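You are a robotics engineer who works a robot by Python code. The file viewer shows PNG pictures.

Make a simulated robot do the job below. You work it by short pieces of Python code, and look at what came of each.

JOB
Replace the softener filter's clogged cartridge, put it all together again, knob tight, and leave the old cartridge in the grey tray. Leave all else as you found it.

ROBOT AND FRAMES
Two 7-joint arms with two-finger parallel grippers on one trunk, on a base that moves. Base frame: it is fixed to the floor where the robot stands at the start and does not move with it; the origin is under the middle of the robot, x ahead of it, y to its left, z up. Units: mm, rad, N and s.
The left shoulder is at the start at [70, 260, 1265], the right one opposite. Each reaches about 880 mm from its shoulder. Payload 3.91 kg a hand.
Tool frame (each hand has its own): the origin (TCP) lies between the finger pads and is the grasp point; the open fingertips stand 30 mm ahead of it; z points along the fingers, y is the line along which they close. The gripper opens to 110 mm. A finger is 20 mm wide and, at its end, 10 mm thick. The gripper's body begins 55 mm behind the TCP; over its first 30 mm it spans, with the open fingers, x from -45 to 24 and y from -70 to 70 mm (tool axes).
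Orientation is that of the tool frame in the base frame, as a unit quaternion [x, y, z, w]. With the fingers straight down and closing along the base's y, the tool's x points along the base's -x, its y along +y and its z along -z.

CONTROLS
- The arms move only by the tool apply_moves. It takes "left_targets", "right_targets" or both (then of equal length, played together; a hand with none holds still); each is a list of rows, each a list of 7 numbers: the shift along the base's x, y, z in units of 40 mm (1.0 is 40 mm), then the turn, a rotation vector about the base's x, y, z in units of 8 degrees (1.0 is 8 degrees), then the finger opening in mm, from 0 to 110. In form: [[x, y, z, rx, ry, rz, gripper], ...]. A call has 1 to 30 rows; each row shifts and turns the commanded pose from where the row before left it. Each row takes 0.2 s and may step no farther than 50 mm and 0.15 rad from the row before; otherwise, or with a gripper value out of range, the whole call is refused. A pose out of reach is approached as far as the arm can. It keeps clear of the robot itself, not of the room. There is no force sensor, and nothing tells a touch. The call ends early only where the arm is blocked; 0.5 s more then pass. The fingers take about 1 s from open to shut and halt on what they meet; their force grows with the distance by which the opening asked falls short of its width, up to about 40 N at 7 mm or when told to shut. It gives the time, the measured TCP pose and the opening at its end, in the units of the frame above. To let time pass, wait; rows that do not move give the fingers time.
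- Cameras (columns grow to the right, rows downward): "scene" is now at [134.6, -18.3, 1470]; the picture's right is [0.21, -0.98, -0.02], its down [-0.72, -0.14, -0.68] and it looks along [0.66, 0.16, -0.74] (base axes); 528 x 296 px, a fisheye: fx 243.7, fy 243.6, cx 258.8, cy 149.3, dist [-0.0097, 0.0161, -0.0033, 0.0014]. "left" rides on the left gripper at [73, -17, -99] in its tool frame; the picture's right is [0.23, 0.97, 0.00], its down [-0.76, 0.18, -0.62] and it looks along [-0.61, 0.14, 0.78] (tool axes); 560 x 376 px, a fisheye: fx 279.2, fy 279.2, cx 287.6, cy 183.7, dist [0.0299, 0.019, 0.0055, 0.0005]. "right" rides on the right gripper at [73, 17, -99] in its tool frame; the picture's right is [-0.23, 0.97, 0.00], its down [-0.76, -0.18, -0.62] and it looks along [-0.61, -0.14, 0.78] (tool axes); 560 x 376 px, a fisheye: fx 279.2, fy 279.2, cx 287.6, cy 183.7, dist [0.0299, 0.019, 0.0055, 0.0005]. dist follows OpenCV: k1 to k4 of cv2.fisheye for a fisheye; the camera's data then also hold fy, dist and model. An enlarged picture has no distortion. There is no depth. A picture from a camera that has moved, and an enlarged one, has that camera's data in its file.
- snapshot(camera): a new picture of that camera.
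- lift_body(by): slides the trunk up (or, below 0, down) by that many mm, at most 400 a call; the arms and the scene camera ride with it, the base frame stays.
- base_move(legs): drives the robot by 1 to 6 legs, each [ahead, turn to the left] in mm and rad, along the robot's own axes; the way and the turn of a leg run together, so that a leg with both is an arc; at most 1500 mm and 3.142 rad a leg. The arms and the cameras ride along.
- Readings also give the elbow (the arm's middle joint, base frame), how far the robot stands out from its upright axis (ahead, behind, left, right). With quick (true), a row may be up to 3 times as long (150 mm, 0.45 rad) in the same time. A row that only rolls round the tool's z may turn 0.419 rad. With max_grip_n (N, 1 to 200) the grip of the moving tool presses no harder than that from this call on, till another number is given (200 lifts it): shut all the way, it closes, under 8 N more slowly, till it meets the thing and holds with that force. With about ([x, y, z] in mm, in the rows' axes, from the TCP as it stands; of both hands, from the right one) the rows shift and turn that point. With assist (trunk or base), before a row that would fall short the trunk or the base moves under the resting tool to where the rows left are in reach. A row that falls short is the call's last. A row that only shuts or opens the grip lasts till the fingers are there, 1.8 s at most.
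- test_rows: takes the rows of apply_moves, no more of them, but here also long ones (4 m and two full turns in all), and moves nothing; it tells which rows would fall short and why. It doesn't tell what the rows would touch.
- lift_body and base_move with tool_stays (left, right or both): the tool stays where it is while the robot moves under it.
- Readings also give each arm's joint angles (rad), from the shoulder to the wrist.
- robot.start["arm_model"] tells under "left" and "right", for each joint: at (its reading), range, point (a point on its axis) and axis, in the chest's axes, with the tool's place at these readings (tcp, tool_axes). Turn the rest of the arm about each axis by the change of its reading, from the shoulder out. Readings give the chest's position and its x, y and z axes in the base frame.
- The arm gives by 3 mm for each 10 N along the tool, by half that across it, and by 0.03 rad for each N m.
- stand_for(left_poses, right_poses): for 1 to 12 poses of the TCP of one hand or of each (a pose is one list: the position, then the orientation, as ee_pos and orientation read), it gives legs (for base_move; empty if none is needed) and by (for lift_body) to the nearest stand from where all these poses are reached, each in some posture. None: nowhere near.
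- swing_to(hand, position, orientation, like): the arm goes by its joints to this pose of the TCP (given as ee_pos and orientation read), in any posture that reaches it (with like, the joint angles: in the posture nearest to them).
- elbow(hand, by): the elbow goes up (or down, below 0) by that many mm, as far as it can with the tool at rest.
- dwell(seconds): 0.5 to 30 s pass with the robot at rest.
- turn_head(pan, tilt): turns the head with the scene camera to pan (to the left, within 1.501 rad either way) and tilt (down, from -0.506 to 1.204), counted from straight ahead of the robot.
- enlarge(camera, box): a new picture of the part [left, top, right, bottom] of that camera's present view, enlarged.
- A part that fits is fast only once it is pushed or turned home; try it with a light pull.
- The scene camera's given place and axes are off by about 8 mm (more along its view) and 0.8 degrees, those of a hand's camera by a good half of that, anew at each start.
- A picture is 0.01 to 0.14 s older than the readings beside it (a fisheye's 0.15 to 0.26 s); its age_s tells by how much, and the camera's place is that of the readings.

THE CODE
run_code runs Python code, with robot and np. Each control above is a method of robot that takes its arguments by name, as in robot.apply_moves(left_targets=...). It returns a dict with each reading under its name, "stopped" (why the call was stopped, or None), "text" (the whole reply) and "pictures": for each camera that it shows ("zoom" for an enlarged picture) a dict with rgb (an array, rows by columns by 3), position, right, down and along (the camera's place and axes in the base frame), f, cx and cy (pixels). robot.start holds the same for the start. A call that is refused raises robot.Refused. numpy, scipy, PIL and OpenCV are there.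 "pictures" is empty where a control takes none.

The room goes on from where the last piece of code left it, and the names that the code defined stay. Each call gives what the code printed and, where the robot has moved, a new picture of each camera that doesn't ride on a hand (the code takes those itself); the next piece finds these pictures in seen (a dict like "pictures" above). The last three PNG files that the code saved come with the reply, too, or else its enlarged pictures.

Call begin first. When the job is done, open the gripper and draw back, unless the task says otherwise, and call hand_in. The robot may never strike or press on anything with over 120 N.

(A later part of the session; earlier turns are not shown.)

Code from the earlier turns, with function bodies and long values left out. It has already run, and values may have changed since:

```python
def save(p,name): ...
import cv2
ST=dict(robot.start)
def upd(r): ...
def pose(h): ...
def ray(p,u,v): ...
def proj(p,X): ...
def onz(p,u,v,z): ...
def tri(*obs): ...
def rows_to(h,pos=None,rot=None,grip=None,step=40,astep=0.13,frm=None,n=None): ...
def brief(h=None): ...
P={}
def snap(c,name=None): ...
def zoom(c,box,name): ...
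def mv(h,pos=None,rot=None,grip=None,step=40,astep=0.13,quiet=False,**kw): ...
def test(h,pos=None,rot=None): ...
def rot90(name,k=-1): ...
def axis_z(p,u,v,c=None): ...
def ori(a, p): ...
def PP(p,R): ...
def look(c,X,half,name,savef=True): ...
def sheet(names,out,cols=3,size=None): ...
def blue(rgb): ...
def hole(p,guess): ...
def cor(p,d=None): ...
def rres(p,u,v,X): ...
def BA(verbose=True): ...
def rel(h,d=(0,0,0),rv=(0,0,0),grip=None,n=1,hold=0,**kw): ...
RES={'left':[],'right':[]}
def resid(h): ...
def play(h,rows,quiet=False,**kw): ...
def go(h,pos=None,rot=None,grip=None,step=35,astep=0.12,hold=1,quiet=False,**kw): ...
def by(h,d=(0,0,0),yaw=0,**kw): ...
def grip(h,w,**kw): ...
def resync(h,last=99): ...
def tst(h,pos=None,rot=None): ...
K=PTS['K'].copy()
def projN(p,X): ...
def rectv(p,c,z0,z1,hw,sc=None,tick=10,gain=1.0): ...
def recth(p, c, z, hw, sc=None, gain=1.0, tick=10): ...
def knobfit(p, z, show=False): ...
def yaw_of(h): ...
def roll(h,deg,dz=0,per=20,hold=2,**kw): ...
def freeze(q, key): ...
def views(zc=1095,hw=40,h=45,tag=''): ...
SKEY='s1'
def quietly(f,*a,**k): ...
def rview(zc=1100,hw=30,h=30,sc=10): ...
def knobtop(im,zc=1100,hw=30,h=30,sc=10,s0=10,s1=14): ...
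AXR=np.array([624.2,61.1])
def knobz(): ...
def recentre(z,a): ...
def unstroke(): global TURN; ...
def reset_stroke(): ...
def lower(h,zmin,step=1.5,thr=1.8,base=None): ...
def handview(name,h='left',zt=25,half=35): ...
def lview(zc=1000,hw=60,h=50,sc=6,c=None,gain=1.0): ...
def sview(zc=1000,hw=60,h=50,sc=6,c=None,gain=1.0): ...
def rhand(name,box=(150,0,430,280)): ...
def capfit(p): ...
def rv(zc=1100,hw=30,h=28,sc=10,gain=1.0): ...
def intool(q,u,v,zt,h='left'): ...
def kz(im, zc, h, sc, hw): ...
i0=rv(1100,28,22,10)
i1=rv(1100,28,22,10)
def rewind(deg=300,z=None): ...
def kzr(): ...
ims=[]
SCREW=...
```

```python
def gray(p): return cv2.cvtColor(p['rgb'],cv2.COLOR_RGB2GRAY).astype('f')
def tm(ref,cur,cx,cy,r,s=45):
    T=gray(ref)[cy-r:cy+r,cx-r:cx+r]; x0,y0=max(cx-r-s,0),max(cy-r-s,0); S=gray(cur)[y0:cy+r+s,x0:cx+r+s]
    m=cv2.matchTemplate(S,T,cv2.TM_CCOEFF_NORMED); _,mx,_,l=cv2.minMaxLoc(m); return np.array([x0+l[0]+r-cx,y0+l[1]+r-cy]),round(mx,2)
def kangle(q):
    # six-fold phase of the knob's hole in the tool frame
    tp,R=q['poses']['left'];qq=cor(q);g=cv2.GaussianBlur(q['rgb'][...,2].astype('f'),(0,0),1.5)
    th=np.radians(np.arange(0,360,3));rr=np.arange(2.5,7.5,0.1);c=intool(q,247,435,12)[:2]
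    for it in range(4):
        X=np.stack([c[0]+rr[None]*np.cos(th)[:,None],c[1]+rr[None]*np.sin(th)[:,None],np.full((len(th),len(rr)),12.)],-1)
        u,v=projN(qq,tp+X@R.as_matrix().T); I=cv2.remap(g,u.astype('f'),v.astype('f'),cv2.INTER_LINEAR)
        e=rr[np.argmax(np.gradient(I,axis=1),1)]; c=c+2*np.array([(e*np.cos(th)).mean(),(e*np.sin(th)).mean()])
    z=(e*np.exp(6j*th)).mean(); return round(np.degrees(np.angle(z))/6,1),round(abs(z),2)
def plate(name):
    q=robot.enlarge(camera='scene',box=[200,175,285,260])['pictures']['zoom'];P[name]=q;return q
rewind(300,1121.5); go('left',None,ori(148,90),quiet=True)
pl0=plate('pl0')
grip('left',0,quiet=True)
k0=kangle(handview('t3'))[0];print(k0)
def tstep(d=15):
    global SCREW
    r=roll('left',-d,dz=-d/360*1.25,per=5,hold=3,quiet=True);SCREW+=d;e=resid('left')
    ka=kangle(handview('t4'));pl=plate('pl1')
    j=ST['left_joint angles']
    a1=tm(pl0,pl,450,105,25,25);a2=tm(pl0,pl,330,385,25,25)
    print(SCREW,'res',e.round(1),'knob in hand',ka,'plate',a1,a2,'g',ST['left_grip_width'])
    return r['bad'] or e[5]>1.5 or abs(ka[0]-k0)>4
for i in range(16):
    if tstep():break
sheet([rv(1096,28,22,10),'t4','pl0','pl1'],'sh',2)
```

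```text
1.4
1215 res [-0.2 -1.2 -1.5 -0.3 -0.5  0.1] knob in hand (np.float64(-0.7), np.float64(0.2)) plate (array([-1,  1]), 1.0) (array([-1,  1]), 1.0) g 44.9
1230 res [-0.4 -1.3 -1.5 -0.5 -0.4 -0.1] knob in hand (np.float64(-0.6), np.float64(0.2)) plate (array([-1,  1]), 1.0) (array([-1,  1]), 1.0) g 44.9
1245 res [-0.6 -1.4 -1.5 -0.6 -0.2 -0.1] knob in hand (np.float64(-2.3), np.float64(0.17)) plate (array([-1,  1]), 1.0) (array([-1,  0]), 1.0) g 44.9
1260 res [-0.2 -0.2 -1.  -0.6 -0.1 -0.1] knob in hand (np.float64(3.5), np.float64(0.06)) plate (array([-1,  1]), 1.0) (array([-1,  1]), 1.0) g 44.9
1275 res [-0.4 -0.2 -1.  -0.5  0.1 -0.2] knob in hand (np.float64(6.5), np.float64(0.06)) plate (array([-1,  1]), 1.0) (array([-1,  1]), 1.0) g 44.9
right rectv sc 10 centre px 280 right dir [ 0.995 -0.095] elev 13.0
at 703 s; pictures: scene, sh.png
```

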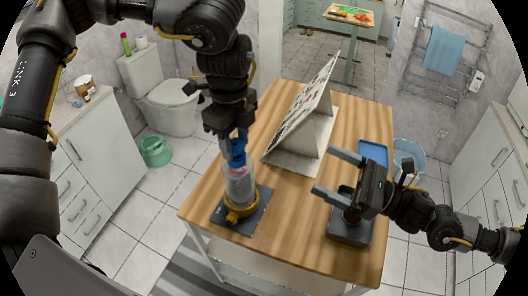

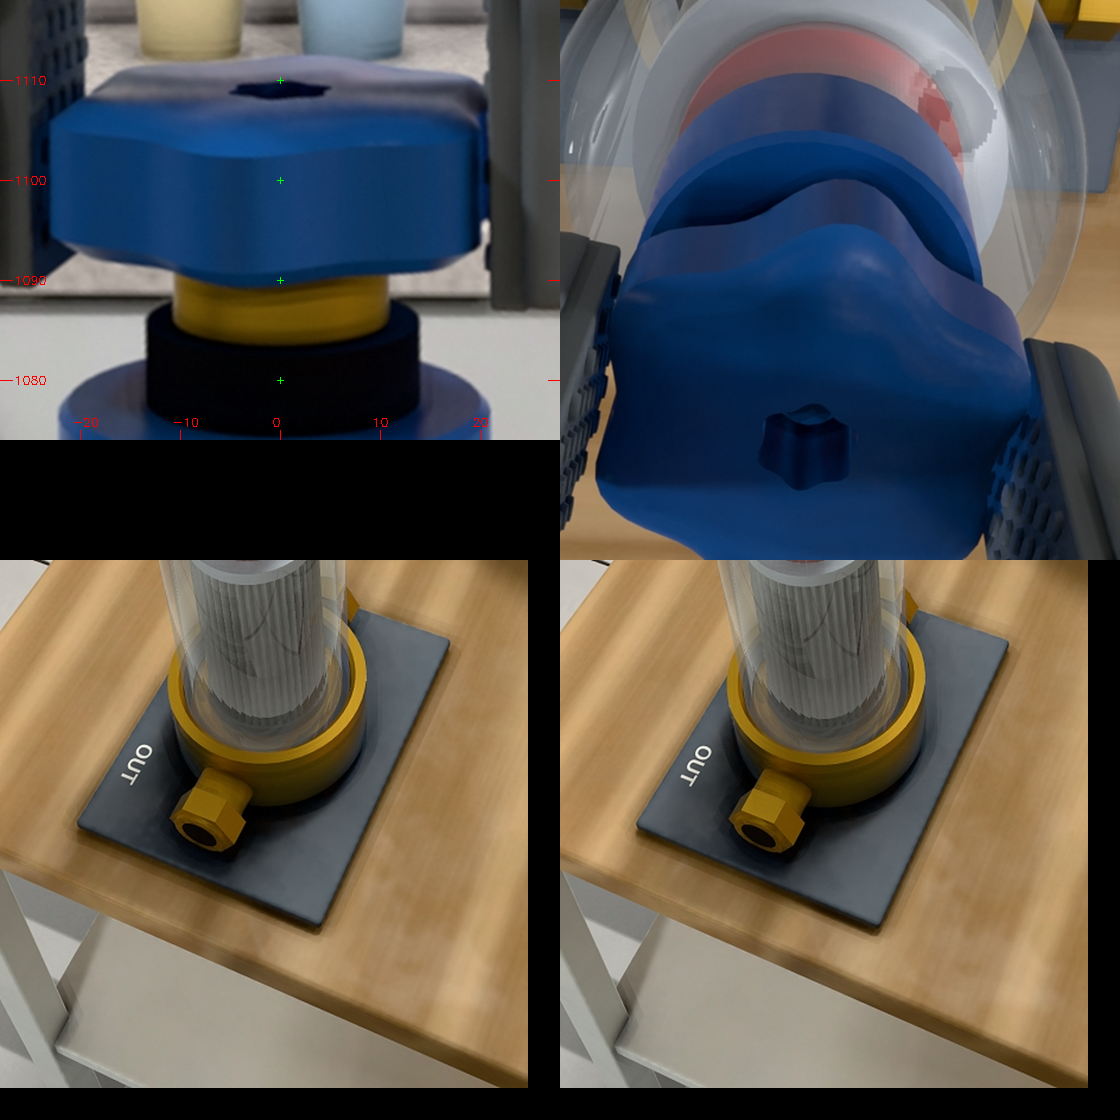

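```python
def edge(p):
    g=cv2.GaussianBlur(np.log(p['rgb'].astype('f')+15),(0,0),1.5); m=np.sqrt((cv2.Sobel(g,-1,1,0)**2+cv2.Sobel(g,-1,0,1)**2).sum(2))
    return {'rgb':np.repeat(np.clip(m*400,0,255).astype('uint8')[...,None],3,2)}
ref=edge(P['t4']);crops=[]
def tstep(d=15):
    global SCREW
    r=roll('left',-d,dz=-d/360*1.25,per=5,hold=3,quiet=True);SCREW+=d;e=resid('left')
    q=handview('t4');pl=plate('pl1');lo=tm(ref,edge(q),282,205,45,70)
    a1=tm(pl0,pl,447,85,25,25);a2=tm(pl0,pl,320,362,25,25)
    c=q['rgb'][150:500,130:430].copy();cv2.putText(c,str(SCREW),(5,20),0,0.7,(255,255,0),2);crops.append(c)
    print(SCREW,'res',e.round(1),'lobe',lo[0],lo[1],'plate',a1[0],a2[0],'g',ST['left_grip_width'])
    return r['bad'] or e[5]>0.9 or abs(lo[0][0])>18 or np.abs(a1[0]).max()>5
for i in range(14):
    if tstep():break
sheet(crops[-12:],'sh2',6);sheet([rv(1096,28,22,10),'pl1'],'sh',2)
```

```text
1290 res [-0.6 -0.1 -1.  -0.5  0.2 -0.1] lobe [0 0] 0.93 plate [-1 -1] [-1 -1] g 44.9
1305 res [-0.7  0.1 -1.  -0.5  0.4 -0.1] lobe [0 0] 0.88 plate [-1  0] [-1  0] g 44.9
1320 res [ 0.2  0.  -0.3 -0.5  0.5 -0.2] lobe [0 0] 0.85 plate [0 0] [0 0] g 44.9
1335 res [ 0.1  0.2 -0.3 -0.3  0.7 -0.4] lobe [-1  0] 0.83 plate [0 0] [0 0] g 44.9
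1350 res [ 0.1  0.4 -0.3 -0.1  0.6 -0.2] lobe [0 0] 0.84 plate [0 0] [0 0] g 44.9
1365 res [-0.8 -0.8 -0.4  0.1  0.6 -0.4] lobe [-1  0] 0.86 plate [0 0] [0 0] g 44.9
1380 res [-0.7 -0.7 -0.4  0.2  0.6 -0.2] lobe [0 0] 0.85 plate [0 2] [0 2] g 44.9
1395 res [-0.5 -0.5 -0.4  0.4  0.6 -0.3] lobe [0 0] 0.87 plate [0 2] [0 2] g 44.9
1410 res [-0.4 -0.4 -0.4  0.5  0.5 -0.3] lobe [0 0] 0.87 plate [0 2] [1 2] g 44.9
1425 res [-0.2  0.5  0.3  0.6  0.1  0.1] lobe [0 0] 0.87 plate [0 1] [-1  2] g 44.9
1440 res [0.  0.5 0.2 0.7 0.2 0.1] lobe [0 0] 0.89 plate [0 1] [0 2] g 44.9
1455 res [ 0.2  0.5  0.3  0.6 -0.1  0. ] lobe [-1  0] 0.88 plate [1 1] [0 1] g 44.9
1470 res [ 1.1  1.2 -1.7  0.6 -0.3  0.1] lobe [-1  0] 0.88 plate [0 1] [-1  2] g 44.9
1485 res [ 1.2  1.1 -1.6  0.6 -0.5  0.4] lobe [-1  0] 0.87 plate [0 0] [-1  1] g 44.9
right rectv sc 10 centre px 280 right dir [ 0.995 -0.095] elev 13.0
at 722 s; pictures: scene, sh2.png, sh.png
```

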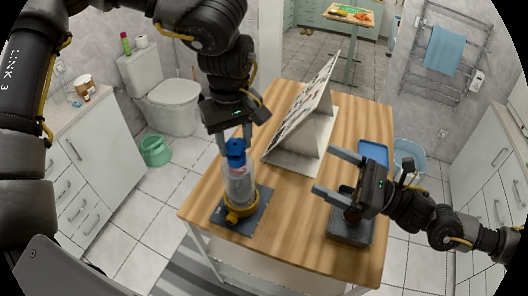

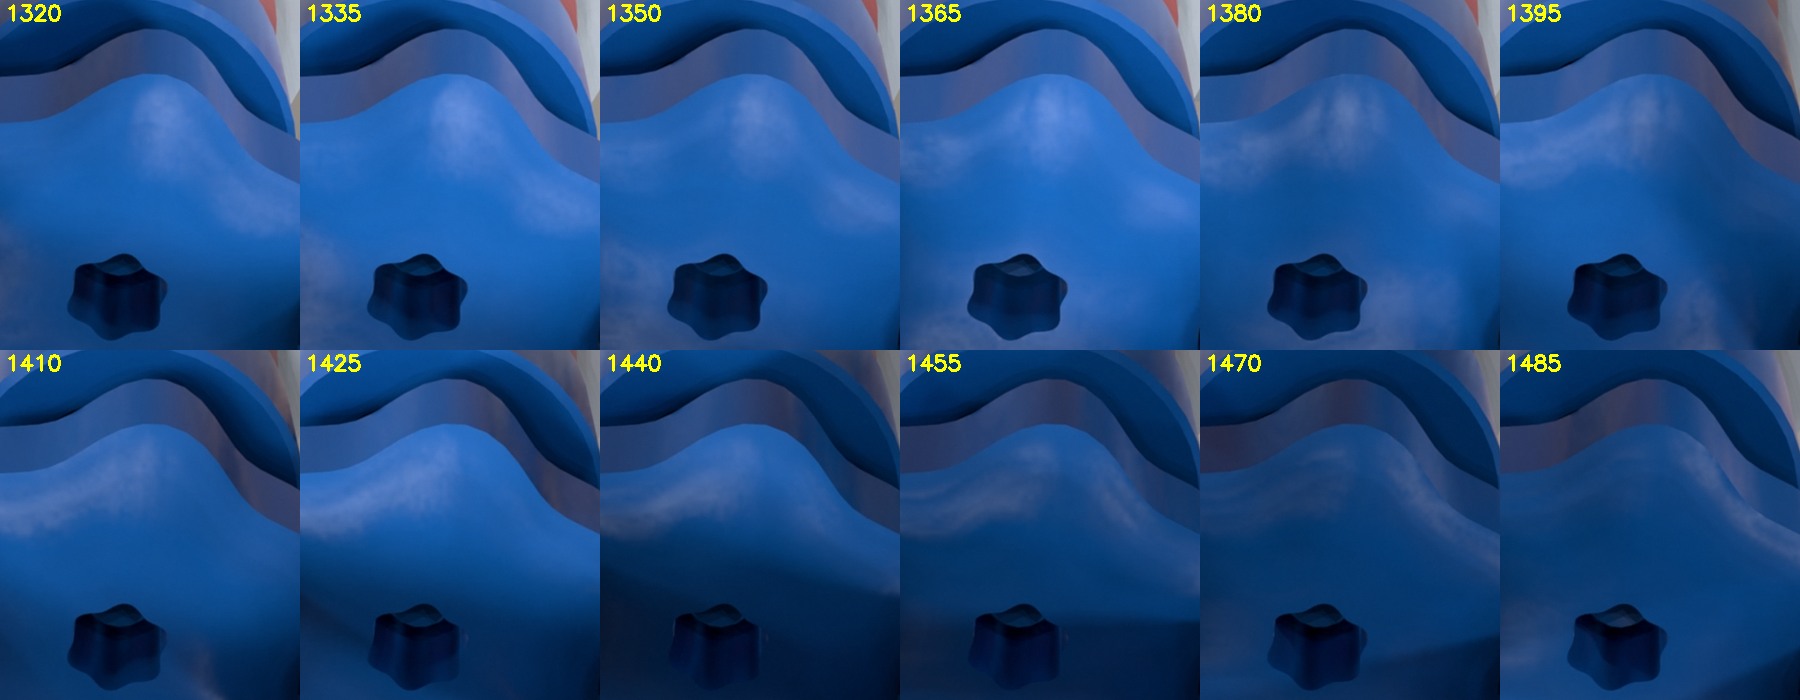

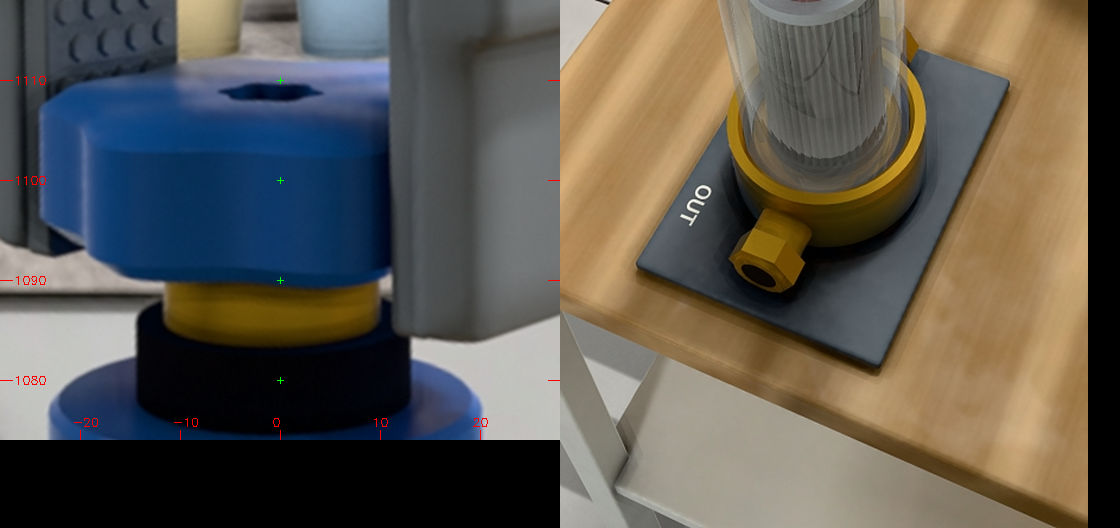

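```python
rewind(240,1120.5);print(yaw_of('left'))
grip('left',0)
ref=edge(handview('t4'));crops=[]
for i in range(18):
    if tstep(10):break
sheet(crops[-12:],'sh2',6);sheet([rv(1096,28,22,10),'pl1'],'sh',2)
```

```text
103.04774078823394
left cmd [ 624.2   61.1 1120.5] res [-0.5  0.2  0.2 -0.4 -0.7 -0.1] g 45.0 q [ 2.12  0.44 -1.95  2.02 -1.2   0.37  1.8 ] t 731.0
1495 res [-0.5  0.2  0.2 -0.5 -0.7  0.5] lobe [0 0] 0.92 plate [0 0] [0 0] g 45.0
1505 res [-0.6  0.2  0.2 -0.8 -0.5  0.4] lobe [-2 -1] 0.89 plate [0 0] [0 0] g 44.9
1515 res [-0.7  0.3  0.2 -0.9 -0.4  0.5] lobe [-2 -1] 0.85 plate [0 1] [0 1] g 44.9
1525 res [-0.6  0.6  0.2 -1.1  0.   0.6] lobe [-14   0] 0.82 plate [0 2] [0 2] g 44.1
1535 res [-1.   0.   0.2 -0.8  0.1  0.7] lobe [-33  -8] 0.76 plate [0 1] [0 1] g 43.9
right rectv sc 10 centre px 280 right dir [ 0.995 -0.095] elev 13.0
at 737 s; pictures: scene, sh2.png, sh.png
```

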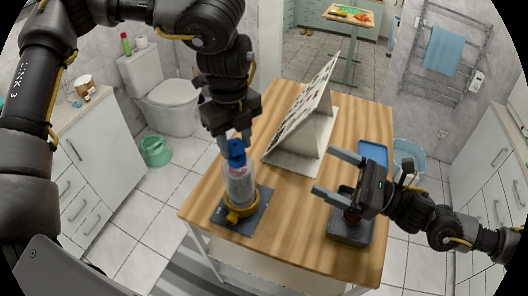

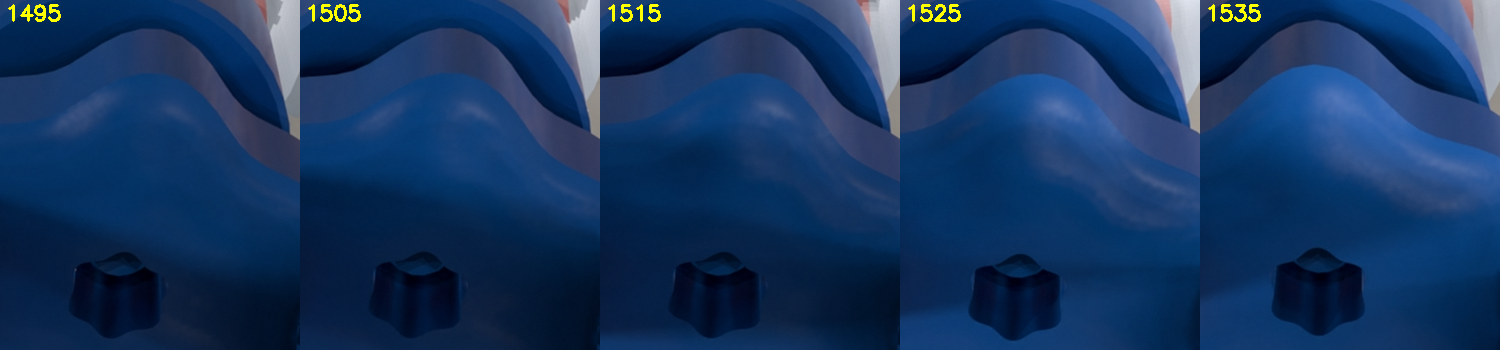

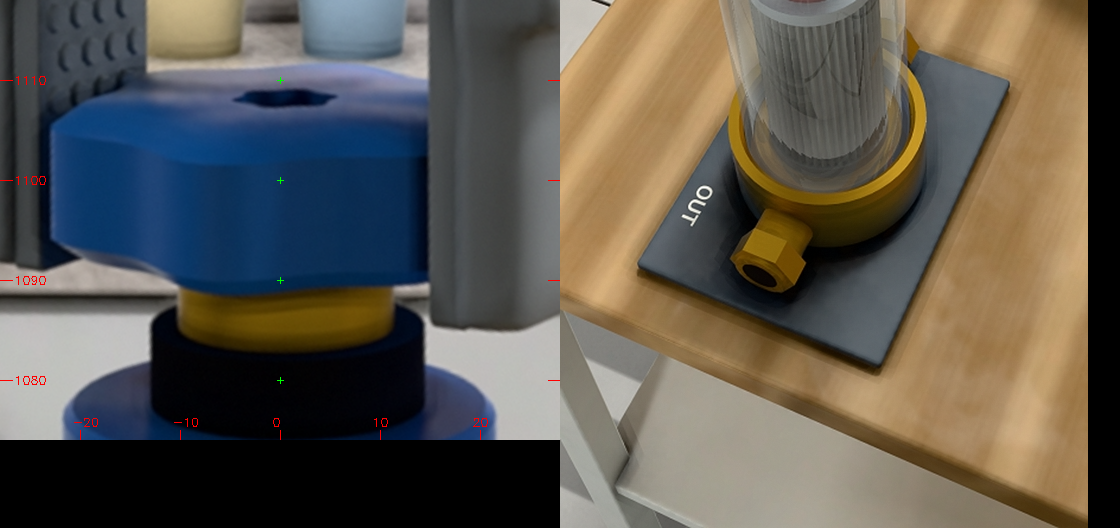

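```python
def knob_abs(q):
    # world phase (deg, mod 60) of the knob's lobes, from its hole outline on the rectified top face
    im=quietly(recth,q,K,1108.5,9,30,1.0,100); return im
rec=[knob_abs(P['t4'])];crops=crops[-1:]
for i in range(3):
    tstep(10);rec.append(knob_abs(P['t4']))
sheet(crops,'sh2',6)
rec=[cv2.resize((255*(r/255.)**0.55).astype('uint8'),(400,400)) for r in rec];sheet(rec,'sh',4)
```

```text
1545 res [-0.7 -0.2 -1.1 -0.8  0.4  0.6] lobe [-34 -10] 0.73 plate [ 1 -1] [ 0 -1] g 43.7
1555 res [-0.8  0.1 -1.1 -0.5  0.6  0.7] lobe [-36  -9] 0.73 plate [ 0 -1] [ 0 -1] g 43.7
1565 res [-0.8  0.2 -1.1 -0.5  0.7  0.6] lobe [-38  -8] 0.73 plate [ 1 -1] [ 0 -1] g 43.5
at 740 s; pictures: scene, sh2.png, sh.png
```

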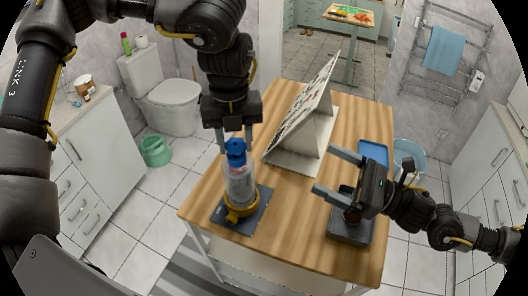

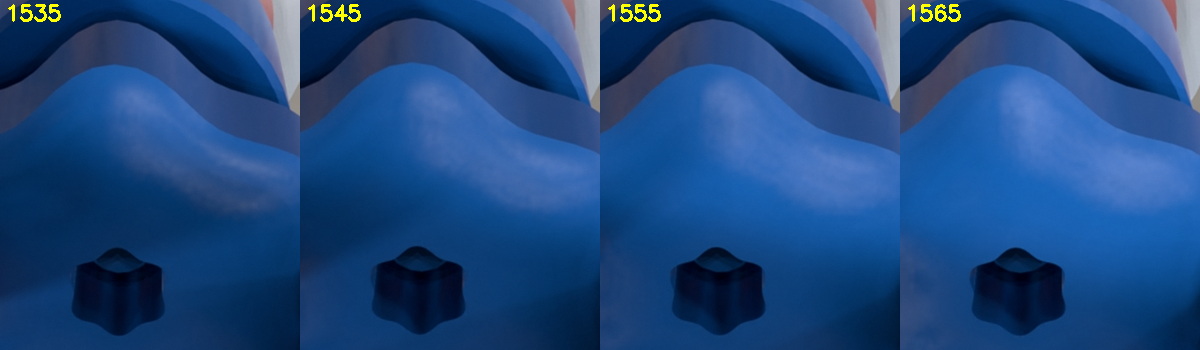

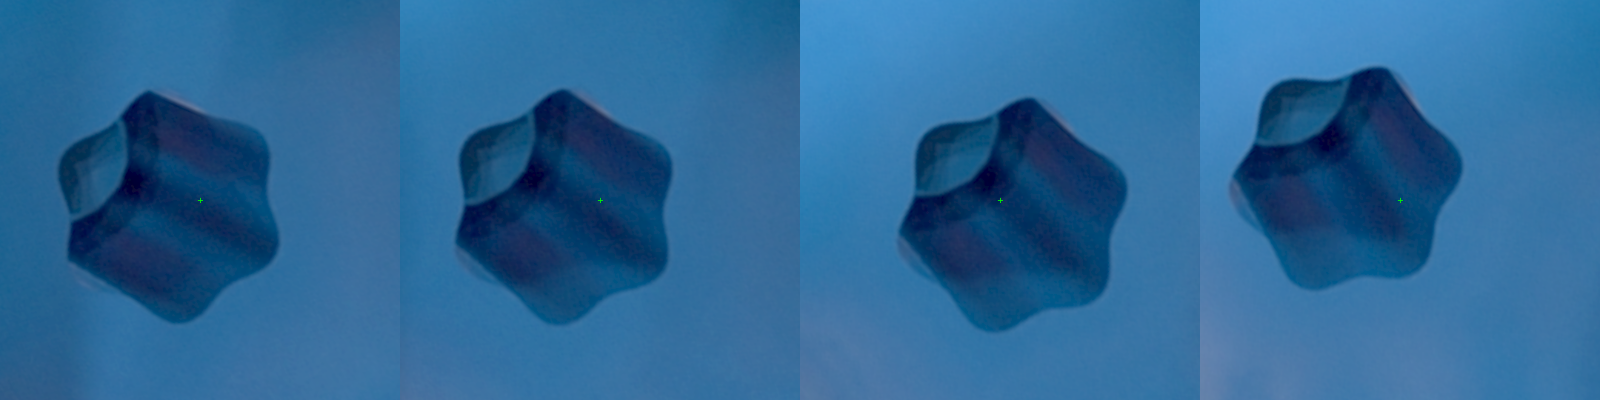

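```python
ref=edge(P['t4']);crops=crops[-1:]
def tstep(d=10,cx=248,cy=195):
    global SCREW
    r=roll('left',-d,dz=-d/360*1.0,per=5,hold=3,quiet=True);SCREW+=d;e=resid('left')
    q=handview('t4');pl=plate('pl1');lo=tm(ref,edge(q),cx,cy,45,90)
    a1=tm(pl0,pl,447,85,25,25);a2=tm(pl0,pl,320,362,25,25)
    c=q['rgb'][150:500,130:430].copy();cv2.putText(c,str(SCREW),(5,20),0,0.7,(255,255,0),2);crops.append(c)
    print(SCREW,'res',e.round(1),'lobe',lo[0],lo[1],'plate',a1[0],a2[0],'g',ST['left_grip_width'])
    return r['bad'] or e[5]>1.8 or abs(lo[0][0])>45 or np.abs(a1[0]).max()>5
for i in range(11):
    if tstep(10):break
sheet(crops[-12:],'sh2',6);sheet([rv(1096,28,22,10),'pl1'],'sh',2)
```

```text
1575 res [-0.9  1.2  0.5 -0.4  0.9  1.5] lobe [-15   1] 0.9 plate [0 1] [0 1] g 43.9
1585 res [-2.2  0.5 -0.6 -0.1  0.8  0.5] lobe [-44  -4] 0.77 plate [1 1] [1 0] g 44.8
1595 res [-1.  -0.7 -0.4 -0.1  1.  -0. ] lobe [-73  18] 0.6 plate [1 1] [1 1] g 43.7
right rectv sc 10 centre px 280 right dir [ 0.995 -0.095] elev 13.0
at 743 s; pictures: scene, sh2.png, sh.png
```

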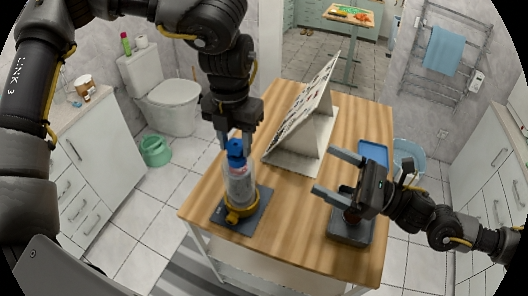

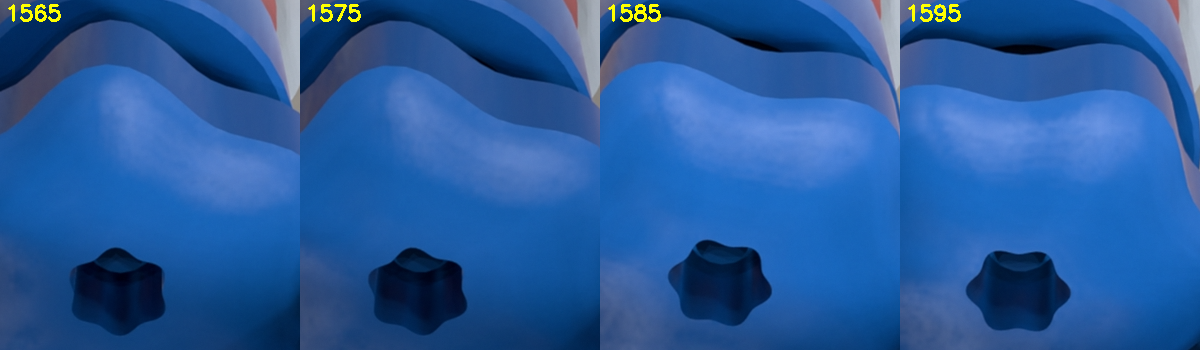

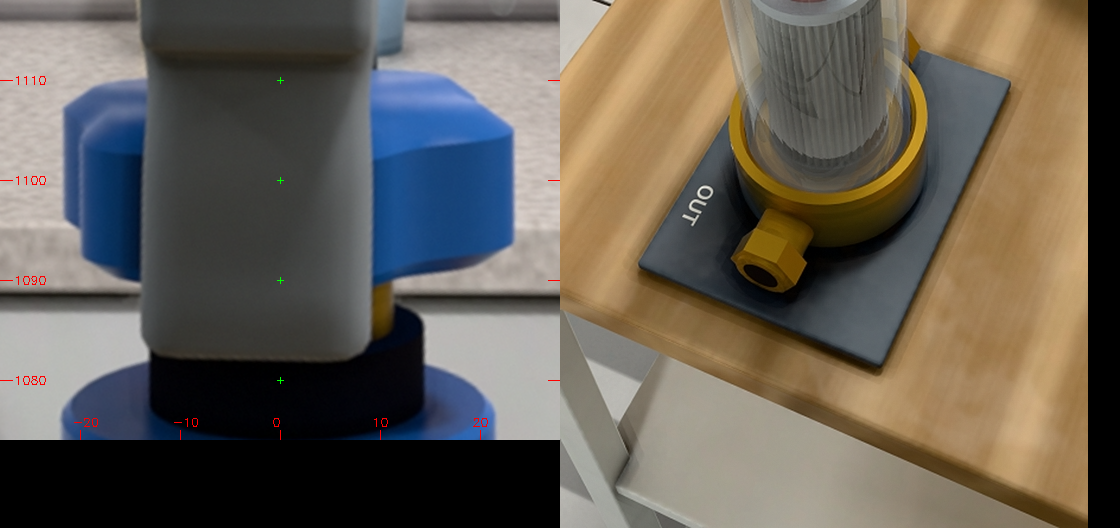

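```python
grip('left',70,quiet=True)
y0=yaw_of('left')
q=freeze(look('scene',[K[0],K[1],1108],38,'ka',False),SKEY);ia=recth(q,K,1108.5,30,9)
roll('left',60,hold=2,quiet=True)
grip('left',0,quiet=True)
for i in range(6):
    roll('left',-10,per=5,hold=2,quiet=True);print(resid('left').round(1),ST['left_grip_width'])
grip('left',70,quiet=True)
q=freeze(look('scene',[K[0],K[1],1108],38,'kb',False),SKEY);ib=recth(q,K,1108.5,30,9)
sheet([ia,ib],'sh',2)
```

```text
scene recth sc 9 centre px 270
[-0.3  0.3  0.7 -0.8  0.3  1.5] 44.0
[-0.5 -0.1 -0.4 -0.7  0.6  0.9] 44.6
[-0.6  0.2 -0.6 -0.5  0.8  0.3] 44.1
[-1.7 -0.3 -0.4 -0.5  0.5  1.8] 44.1
[ 0.1 -0.1 -0.7 -0.4  0.7  0.9] 44.8
[-0.3  0.  -0.8 -0.2  0.7  0.2] 43.8
scene recth sc 9 centre px 270
at 753 s; pictures: scene, sh.png
```

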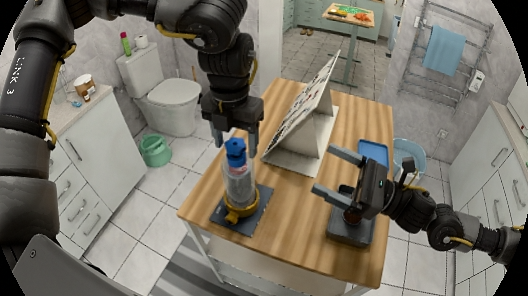

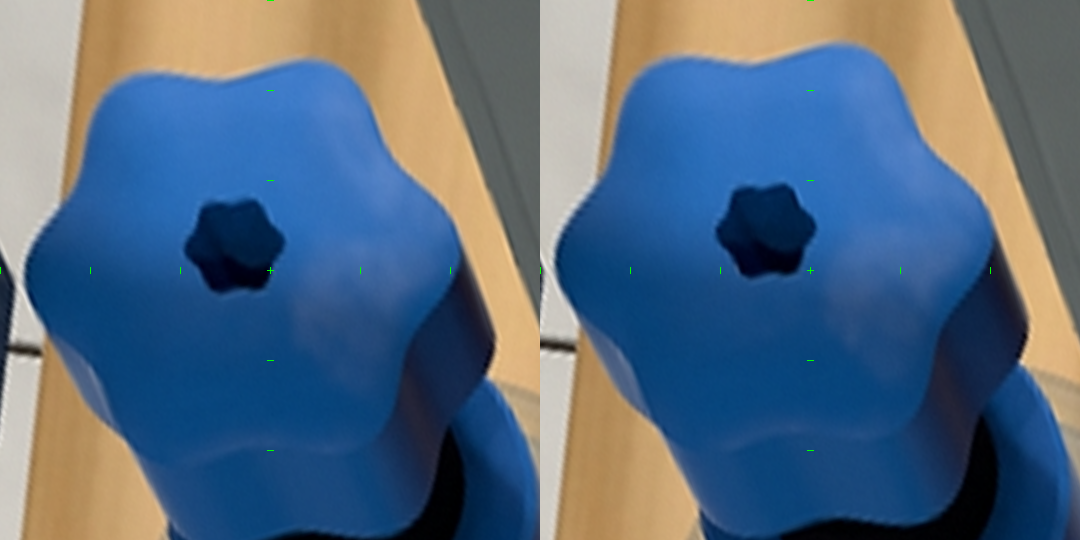

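```python
by('left',(0,0,70),step=12,quiet=True)
grip('left',110,quiet=True)
go('left',[540,260,1230],ori(-30,85))
i0=rv(1072,48,48,6)
i1=look('right',[K[0],K[1],930],75,'t3',False)
go('right',[560,-320,1200],ori(70,20),grip=110)
go('right',[500,-400,1220],ori(45,45),hold=3)
upd(robot.dwell(seconds=1.5))
upd(robot.turn_head(pan=0.05,tilt=0.8))
fin=look('scene',[720,-90,900],400,'fin')
sheet([i0,'t3'],'sh',2)
```

```text
left cmd [ 540.  260. 1230.] res [-1.9 -0.8  0.   0.1  1.1 -0.1] g 109.7 q [ 2.7   0.96 -2.24  2.23 -1.38  0.62 -0.94] t 758.7
right rectv sc 6 centre px 288 right dir [ 0.995 -0.095] elev 16.9
right cmd [ 560. -320. 1200.] res [-4.4  0.6  0.1 -0.1 -0.2  0.2] g 109.3 q [ 1.62  1.38 -1.45  2.45 -0.46  0.2  -1.51] t 761.1
STOPPED None ['right hand out of reach, approached as far as the arm can: row 3 (row 3: joint 4 at its end (1 is at the shoulder); short by 7.0 mm and 0.052 rad)'] resid [36.1   43.5   -9.6   12.22  -7.835 14.066]
right [ 536.1 -356.5 1210.4] z [ 0.429  0.746 -0.509] y [ 0.86  -0.51  -0.023] g 109.3 q [1.789, 1.443, -1.353, 2.552, -0.757, 0.176, -1.227] el [292.4, -709.9, 1288.5]
at 766 s; pictures: scene, fin.png, sh.png
```

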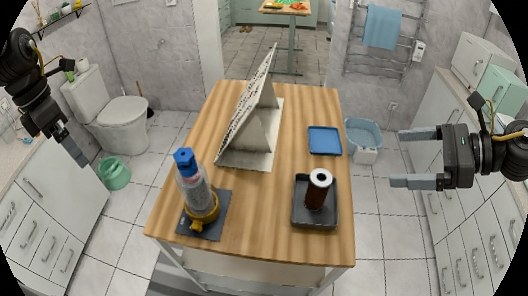

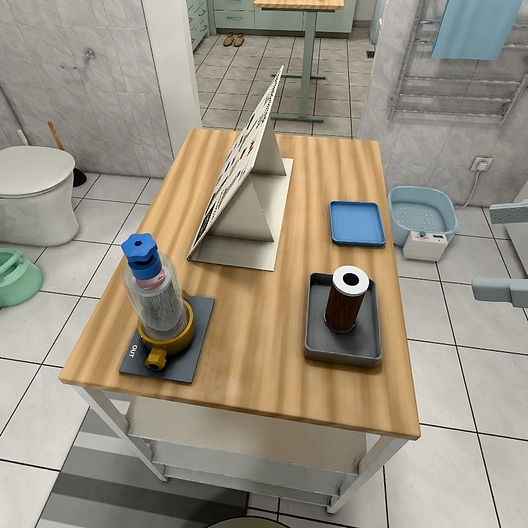

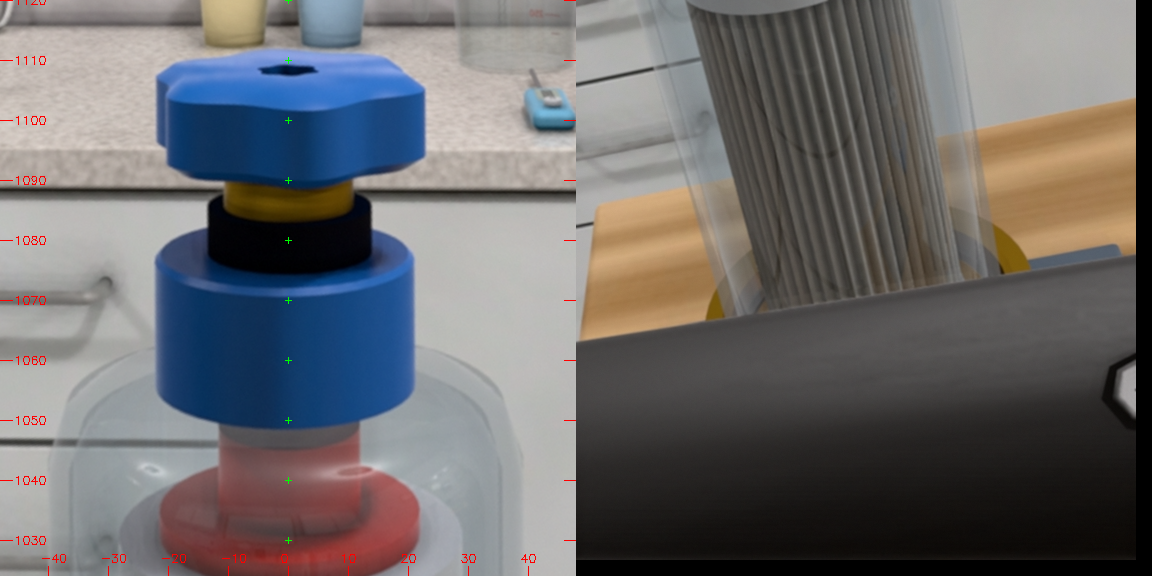

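Request:
hand_in()

```text
Handed in.
```

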